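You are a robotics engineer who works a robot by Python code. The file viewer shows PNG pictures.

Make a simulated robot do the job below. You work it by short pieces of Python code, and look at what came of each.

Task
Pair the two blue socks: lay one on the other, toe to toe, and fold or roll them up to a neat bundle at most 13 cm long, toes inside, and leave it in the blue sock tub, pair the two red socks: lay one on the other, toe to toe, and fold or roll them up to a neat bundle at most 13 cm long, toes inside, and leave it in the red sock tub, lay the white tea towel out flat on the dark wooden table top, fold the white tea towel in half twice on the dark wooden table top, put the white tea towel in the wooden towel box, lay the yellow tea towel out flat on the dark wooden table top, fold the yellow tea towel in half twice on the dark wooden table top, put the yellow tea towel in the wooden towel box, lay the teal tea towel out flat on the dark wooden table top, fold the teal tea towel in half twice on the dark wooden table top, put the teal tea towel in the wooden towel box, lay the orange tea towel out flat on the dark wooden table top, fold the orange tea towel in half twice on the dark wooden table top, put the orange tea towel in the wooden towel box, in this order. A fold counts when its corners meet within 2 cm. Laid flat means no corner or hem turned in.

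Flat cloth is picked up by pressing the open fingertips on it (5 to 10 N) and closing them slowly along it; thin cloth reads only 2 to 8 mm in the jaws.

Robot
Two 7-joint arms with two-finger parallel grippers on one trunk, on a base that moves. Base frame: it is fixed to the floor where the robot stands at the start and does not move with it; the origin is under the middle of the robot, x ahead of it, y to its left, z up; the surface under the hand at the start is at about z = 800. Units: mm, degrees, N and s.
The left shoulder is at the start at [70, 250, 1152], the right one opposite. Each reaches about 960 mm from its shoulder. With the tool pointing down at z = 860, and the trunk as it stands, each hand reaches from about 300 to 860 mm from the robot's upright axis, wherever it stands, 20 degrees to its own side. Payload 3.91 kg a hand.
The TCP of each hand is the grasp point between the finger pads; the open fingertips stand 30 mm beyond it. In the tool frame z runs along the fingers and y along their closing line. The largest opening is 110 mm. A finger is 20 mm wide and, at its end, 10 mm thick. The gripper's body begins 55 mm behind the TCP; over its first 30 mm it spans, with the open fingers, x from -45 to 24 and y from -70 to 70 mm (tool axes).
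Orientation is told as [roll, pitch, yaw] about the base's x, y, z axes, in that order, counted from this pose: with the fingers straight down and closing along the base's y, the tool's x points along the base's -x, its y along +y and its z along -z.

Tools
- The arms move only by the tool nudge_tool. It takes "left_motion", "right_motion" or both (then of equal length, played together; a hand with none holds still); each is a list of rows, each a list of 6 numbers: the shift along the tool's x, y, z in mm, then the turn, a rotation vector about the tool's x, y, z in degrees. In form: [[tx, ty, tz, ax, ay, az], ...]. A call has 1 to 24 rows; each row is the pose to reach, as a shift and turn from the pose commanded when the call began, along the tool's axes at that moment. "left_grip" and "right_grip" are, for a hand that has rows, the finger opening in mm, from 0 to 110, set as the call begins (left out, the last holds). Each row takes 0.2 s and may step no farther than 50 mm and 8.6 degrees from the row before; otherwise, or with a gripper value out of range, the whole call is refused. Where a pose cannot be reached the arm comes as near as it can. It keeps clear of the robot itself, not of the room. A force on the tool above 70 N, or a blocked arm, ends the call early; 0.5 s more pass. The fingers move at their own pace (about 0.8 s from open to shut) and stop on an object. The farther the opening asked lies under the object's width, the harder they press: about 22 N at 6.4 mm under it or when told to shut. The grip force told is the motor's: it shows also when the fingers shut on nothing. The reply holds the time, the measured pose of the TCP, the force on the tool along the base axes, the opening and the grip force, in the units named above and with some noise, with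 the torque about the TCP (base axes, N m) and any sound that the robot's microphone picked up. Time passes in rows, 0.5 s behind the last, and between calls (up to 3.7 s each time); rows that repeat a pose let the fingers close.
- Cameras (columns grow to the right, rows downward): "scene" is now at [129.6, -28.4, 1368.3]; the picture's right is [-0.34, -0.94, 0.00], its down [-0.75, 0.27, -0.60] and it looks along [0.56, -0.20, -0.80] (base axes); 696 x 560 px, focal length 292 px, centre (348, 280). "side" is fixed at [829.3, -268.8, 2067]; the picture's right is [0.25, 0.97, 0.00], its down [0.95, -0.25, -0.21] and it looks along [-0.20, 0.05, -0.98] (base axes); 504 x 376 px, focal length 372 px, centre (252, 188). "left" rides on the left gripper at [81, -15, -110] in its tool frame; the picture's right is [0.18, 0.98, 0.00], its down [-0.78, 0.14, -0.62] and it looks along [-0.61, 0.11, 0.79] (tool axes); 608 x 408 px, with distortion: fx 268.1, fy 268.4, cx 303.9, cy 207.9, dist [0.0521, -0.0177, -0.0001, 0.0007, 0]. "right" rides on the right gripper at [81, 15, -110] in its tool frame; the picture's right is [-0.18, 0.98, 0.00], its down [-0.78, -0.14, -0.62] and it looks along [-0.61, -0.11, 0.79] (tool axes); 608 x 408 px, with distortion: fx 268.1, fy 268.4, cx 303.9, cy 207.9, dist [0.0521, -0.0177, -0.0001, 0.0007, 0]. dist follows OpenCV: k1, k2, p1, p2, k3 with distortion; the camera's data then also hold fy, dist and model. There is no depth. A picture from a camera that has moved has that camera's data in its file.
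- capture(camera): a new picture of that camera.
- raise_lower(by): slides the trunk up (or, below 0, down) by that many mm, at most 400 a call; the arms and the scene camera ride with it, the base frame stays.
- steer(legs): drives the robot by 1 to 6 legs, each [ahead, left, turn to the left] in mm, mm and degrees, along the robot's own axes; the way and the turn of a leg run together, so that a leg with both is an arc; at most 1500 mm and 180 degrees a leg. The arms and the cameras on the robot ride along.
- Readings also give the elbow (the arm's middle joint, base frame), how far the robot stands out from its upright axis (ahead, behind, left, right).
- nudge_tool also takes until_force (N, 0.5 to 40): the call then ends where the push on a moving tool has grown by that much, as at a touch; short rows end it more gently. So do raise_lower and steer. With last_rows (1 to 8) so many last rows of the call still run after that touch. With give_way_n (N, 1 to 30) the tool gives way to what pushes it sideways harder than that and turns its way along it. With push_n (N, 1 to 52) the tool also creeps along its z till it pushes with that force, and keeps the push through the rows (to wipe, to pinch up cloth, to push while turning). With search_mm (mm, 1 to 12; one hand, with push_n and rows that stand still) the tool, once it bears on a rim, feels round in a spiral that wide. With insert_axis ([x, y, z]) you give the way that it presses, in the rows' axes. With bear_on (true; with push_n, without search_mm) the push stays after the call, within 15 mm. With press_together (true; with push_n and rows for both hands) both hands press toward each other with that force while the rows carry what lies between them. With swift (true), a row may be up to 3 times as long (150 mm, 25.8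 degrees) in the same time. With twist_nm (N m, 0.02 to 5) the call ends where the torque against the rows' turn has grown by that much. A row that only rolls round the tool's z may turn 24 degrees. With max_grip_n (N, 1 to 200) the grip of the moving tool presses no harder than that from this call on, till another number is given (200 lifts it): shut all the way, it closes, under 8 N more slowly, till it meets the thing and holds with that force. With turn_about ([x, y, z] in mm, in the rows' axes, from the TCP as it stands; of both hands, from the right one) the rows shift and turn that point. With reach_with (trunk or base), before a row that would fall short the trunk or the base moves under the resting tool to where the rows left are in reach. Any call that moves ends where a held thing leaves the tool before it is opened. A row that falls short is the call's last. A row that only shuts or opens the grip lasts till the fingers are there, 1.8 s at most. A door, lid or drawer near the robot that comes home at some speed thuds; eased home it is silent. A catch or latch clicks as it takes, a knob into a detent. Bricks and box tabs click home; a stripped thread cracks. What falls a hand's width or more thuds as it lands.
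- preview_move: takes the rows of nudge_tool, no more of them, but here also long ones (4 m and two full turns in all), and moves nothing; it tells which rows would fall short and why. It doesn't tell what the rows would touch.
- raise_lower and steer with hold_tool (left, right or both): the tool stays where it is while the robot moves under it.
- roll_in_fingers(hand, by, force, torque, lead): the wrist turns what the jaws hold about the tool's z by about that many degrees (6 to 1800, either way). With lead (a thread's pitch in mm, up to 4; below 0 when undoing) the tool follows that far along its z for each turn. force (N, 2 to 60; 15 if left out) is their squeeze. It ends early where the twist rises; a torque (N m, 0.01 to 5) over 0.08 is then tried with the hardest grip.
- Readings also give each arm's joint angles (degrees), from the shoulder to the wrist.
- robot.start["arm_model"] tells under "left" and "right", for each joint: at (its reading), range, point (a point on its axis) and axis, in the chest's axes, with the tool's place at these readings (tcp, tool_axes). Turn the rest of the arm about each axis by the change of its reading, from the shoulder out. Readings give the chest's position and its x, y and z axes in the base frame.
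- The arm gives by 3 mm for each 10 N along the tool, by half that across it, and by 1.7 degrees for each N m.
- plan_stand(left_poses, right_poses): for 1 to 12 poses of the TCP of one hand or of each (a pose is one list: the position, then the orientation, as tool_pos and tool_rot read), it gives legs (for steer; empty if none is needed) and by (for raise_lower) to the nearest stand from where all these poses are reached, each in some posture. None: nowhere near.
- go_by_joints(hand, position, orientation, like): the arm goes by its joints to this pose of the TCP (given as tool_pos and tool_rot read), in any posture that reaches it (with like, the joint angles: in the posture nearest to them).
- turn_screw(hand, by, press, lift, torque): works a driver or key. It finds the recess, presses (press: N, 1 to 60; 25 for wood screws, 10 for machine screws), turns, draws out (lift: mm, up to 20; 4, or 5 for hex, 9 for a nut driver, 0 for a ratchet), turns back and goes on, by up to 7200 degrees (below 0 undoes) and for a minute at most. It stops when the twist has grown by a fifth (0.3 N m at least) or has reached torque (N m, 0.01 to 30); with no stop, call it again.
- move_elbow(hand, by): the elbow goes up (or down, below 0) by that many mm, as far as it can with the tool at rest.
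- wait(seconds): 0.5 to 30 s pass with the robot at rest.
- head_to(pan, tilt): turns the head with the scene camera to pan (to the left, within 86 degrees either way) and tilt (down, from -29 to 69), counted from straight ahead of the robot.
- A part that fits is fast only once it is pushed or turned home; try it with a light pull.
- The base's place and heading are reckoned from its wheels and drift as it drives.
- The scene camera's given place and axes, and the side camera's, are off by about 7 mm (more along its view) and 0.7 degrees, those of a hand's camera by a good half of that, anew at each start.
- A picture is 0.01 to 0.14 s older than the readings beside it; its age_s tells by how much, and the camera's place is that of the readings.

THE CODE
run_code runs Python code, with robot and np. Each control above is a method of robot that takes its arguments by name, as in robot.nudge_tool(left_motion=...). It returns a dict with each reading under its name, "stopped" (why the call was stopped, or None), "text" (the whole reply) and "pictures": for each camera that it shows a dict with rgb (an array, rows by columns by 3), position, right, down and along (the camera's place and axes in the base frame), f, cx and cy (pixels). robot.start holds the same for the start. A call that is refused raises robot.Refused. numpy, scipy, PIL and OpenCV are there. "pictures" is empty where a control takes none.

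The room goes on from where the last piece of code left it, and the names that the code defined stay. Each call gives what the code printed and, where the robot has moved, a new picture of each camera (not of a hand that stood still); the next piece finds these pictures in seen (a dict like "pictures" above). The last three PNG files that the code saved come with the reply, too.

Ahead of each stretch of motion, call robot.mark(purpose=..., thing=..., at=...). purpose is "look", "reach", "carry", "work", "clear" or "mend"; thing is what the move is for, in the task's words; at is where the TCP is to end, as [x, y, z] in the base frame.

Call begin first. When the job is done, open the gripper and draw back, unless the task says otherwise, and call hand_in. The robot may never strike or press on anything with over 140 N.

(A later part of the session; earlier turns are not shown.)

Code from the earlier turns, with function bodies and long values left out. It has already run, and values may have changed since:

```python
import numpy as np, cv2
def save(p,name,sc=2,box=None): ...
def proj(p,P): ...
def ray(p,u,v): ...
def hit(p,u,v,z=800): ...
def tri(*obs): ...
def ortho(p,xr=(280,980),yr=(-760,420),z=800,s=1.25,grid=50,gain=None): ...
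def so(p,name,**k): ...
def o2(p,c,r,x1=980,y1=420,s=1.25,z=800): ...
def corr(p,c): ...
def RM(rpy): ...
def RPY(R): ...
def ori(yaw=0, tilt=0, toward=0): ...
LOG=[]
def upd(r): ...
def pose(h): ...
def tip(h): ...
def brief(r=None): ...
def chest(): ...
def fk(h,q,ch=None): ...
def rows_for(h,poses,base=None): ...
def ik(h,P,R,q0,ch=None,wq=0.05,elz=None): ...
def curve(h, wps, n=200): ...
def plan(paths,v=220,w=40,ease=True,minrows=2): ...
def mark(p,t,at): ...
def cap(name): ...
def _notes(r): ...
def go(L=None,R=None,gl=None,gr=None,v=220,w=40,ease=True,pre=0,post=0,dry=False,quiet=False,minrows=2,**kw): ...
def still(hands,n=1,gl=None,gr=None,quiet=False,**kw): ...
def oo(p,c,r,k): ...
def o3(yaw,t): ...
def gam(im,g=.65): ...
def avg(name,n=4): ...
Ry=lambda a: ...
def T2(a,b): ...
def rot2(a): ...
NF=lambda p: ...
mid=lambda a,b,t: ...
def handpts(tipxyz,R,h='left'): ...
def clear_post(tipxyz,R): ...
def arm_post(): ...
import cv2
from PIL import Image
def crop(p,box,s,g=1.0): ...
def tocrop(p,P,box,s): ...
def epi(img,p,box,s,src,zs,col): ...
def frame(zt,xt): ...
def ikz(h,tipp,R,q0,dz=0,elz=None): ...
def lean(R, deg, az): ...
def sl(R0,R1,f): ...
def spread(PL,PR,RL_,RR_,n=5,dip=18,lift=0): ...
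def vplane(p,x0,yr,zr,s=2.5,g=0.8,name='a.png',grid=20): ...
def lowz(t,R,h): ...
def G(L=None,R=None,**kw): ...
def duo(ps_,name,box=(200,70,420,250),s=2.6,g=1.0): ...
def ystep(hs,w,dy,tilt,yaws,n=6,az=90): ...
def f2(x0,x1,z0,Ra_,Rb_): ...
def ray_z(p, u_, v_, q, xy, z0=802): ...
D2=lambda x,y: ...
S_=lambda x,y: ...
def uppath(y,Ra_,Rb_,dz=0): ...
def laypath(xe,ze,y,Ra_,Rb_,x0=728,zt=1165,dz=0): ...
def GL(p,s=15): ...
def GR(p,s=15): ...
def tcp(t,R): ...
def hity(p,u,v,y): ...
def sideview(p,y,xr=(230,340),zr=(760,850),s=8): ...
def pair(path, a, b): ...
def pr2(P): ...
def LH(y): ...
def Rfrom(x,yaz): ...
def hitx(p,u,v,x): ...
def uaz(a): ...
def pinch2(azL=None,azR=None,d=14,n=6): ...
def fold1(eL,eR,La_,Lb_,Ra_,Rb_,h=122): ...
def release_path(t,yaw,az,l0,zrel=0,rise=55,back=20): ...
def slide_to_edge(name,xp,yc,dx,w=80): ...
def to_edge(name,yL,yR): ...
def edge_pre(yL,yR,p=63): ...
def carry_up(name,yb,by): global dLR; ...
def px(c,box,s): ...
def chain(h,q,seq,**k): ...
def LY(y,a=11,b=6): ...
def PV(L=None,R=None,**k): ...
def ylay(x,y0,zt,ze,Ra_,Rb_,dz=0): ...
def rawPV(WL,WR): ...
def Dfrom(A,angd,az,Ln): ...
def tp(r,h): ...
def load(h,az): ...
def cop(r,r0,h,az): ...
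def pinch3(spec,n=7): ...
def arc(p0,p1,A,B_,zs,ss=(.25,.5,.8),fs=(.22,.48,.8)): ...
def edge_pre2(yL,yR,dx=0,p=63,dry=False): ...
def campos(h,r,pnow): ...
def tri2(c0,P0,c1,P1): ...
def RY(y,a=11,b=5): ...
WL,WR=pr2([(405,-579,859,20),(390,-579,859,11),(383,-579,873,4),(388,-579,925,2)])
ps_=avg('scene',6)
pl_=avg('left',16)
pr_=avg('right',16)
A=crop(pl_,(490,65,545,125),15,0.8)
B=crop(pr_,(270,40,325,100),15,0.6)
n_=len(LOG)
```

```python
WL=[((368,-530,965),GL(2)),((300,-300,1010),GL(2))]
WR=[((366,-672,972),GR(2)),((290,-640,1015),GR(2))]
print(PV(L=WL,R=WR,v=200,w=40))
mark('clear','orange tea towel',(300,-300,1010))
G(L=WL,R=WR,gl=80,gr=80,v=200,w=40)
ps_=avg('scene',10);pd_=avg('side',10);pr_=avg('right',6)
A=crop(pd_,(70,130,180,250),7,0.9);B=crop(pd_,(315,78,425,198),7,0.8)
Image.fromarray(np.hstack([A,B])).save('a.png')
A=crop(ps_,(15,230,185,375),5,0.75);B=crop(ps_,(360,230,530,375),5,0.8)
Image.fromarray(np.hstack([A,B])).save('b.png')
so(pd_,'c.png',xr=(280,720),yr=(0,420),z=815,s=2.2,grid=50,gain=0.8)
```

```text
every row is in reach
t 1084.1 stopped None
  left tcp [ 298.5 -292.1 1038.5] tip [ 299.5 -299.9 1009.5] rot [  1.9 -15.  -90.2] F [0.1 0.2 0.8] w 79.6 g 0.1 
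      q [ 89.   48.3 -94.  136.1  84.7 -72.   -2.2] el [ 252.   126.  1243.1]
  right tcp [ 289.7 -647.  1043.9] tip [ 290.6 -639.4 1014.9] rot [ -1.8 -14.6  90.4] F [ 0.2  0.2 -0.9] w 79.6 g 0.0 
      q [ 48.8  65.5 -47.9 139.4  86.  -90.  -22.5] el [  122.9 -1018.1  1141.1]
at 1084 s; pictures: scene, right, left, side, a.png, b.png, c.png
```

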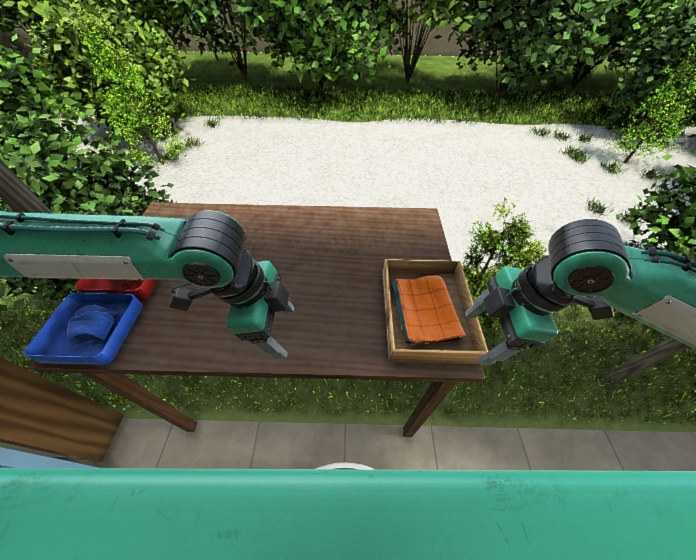

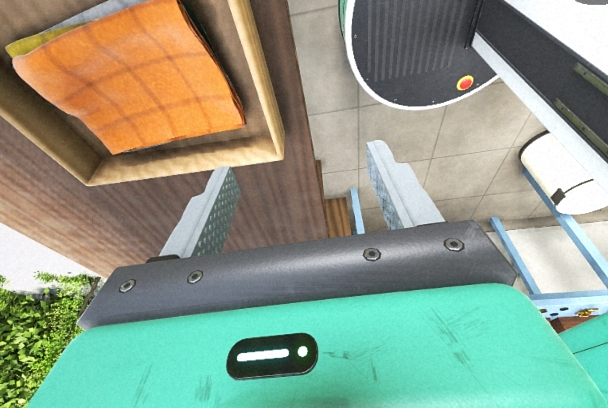

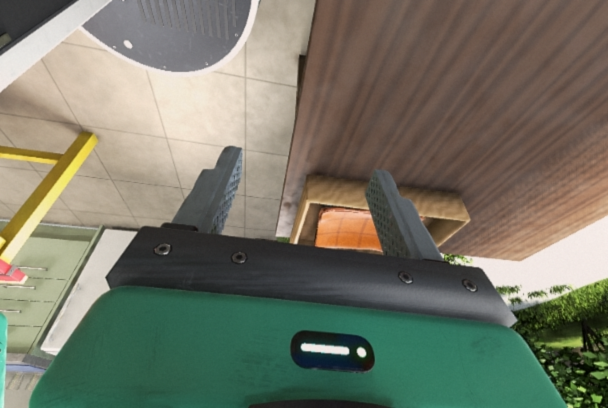

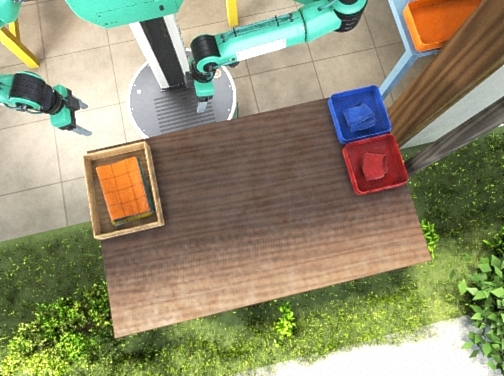

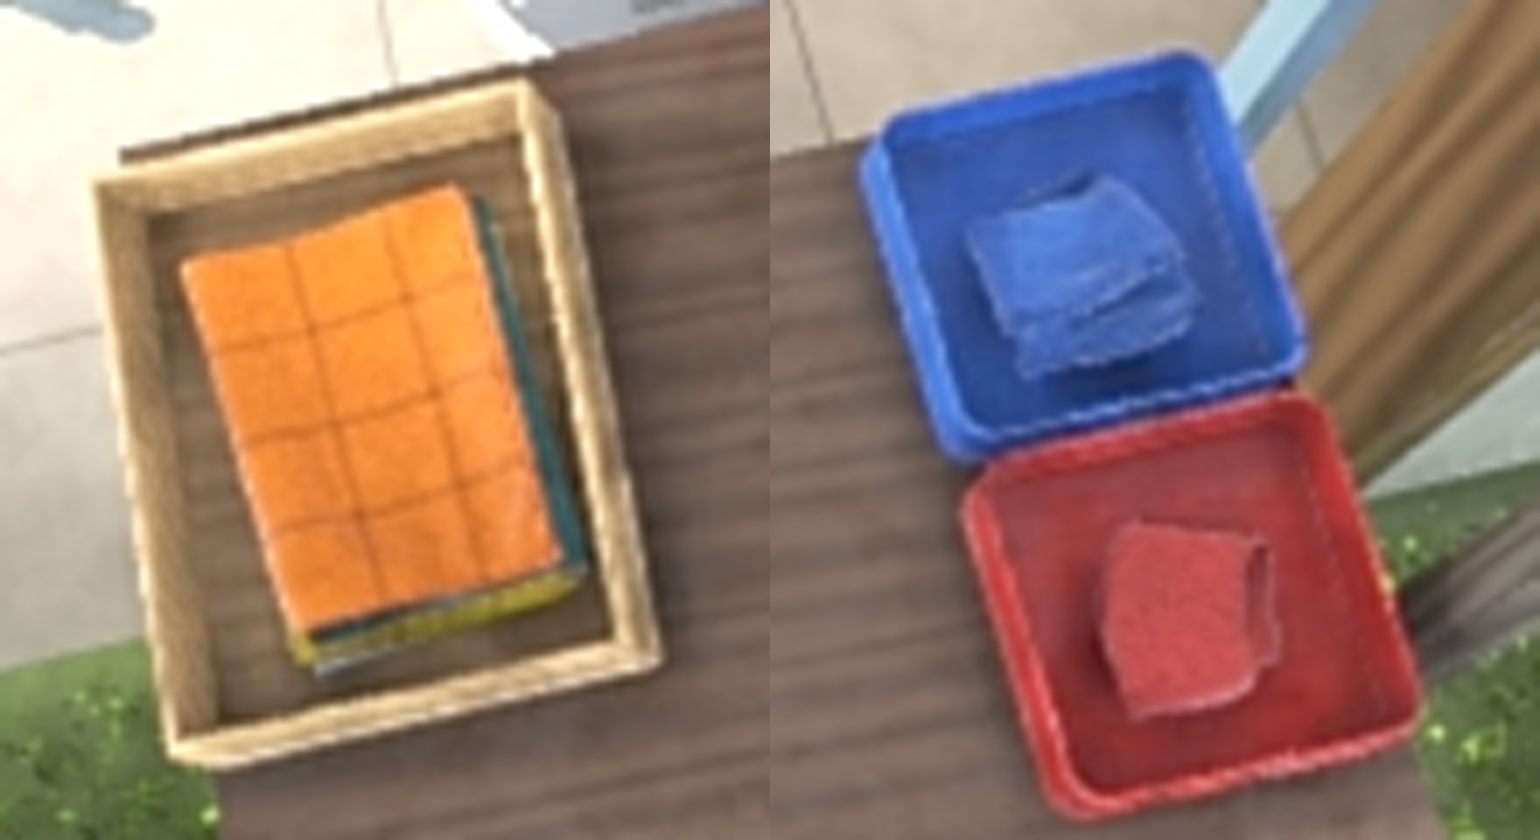

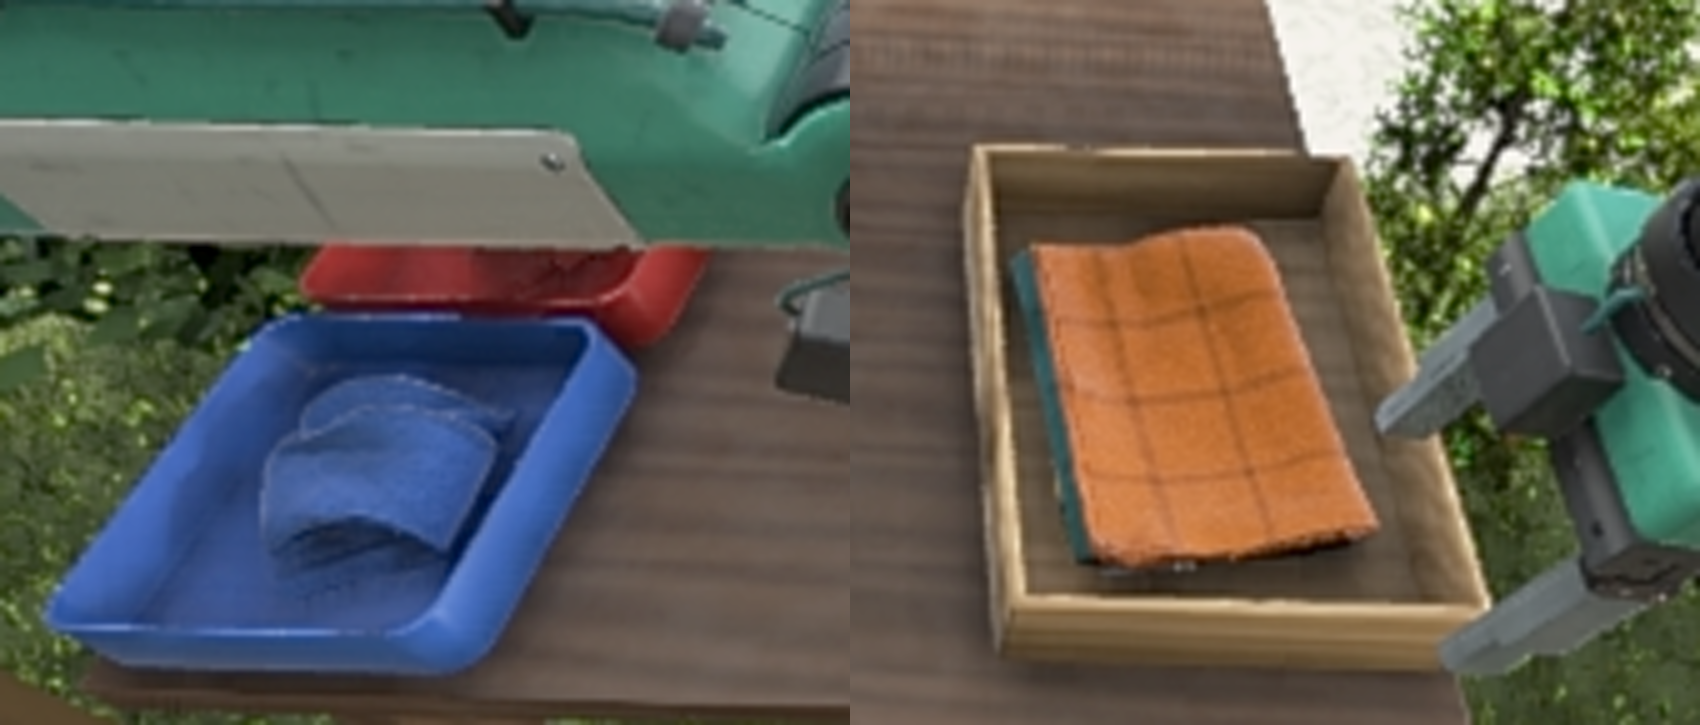

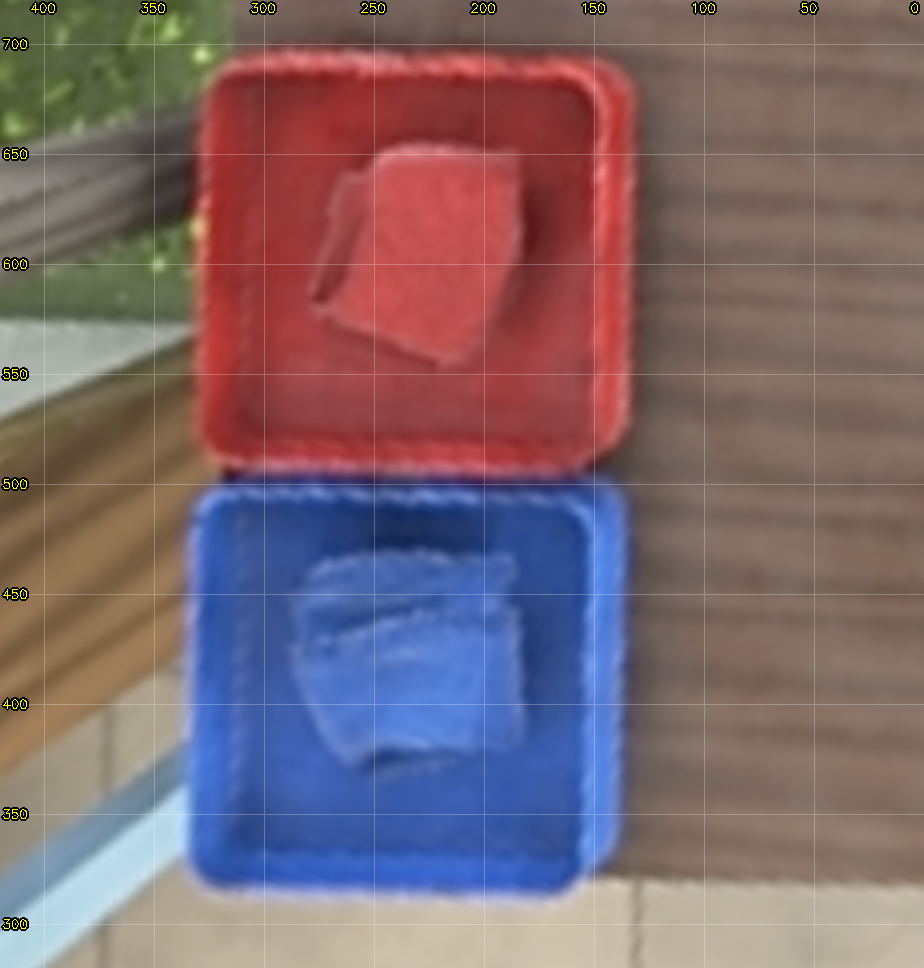

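```python
s0=robot.start['pictures']['side']
A=cv2.resize(s0['rgb'],None,fx=1.8,fy=1.8,interpolation=cv2.INTER_CUBIC);B=cv2.resize(pd_['rgb'],None,fx=1.8,fy=1.8,interpolation=cv2.INTER_CUBIC)
Image.fromarray(np.hstack([A,B])).save('a.png')
```

```text
at 1084 s; pictures: a.png
```

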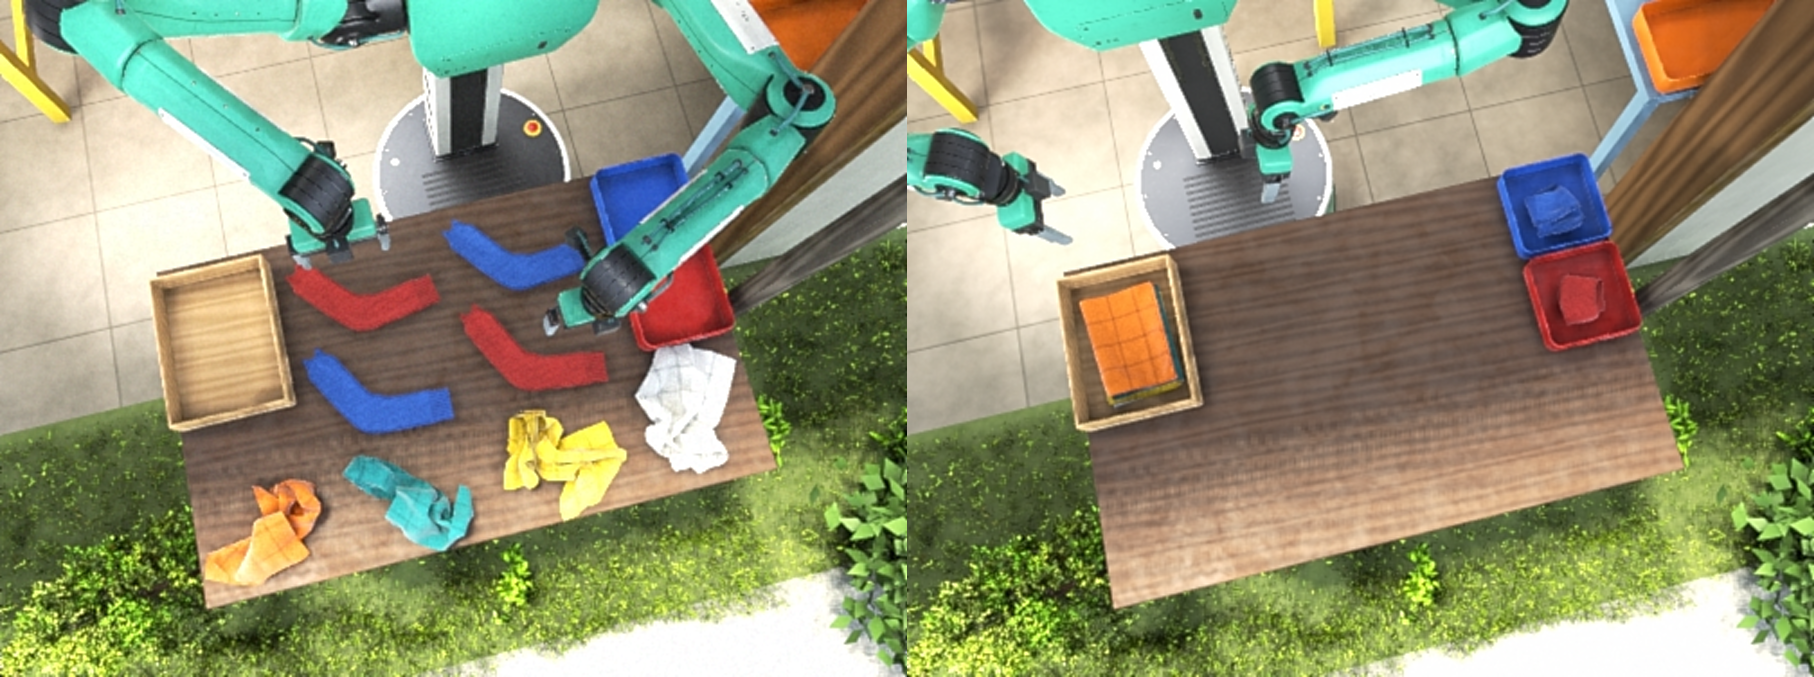

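Request:
hand_in()

```text
Handed in.
```

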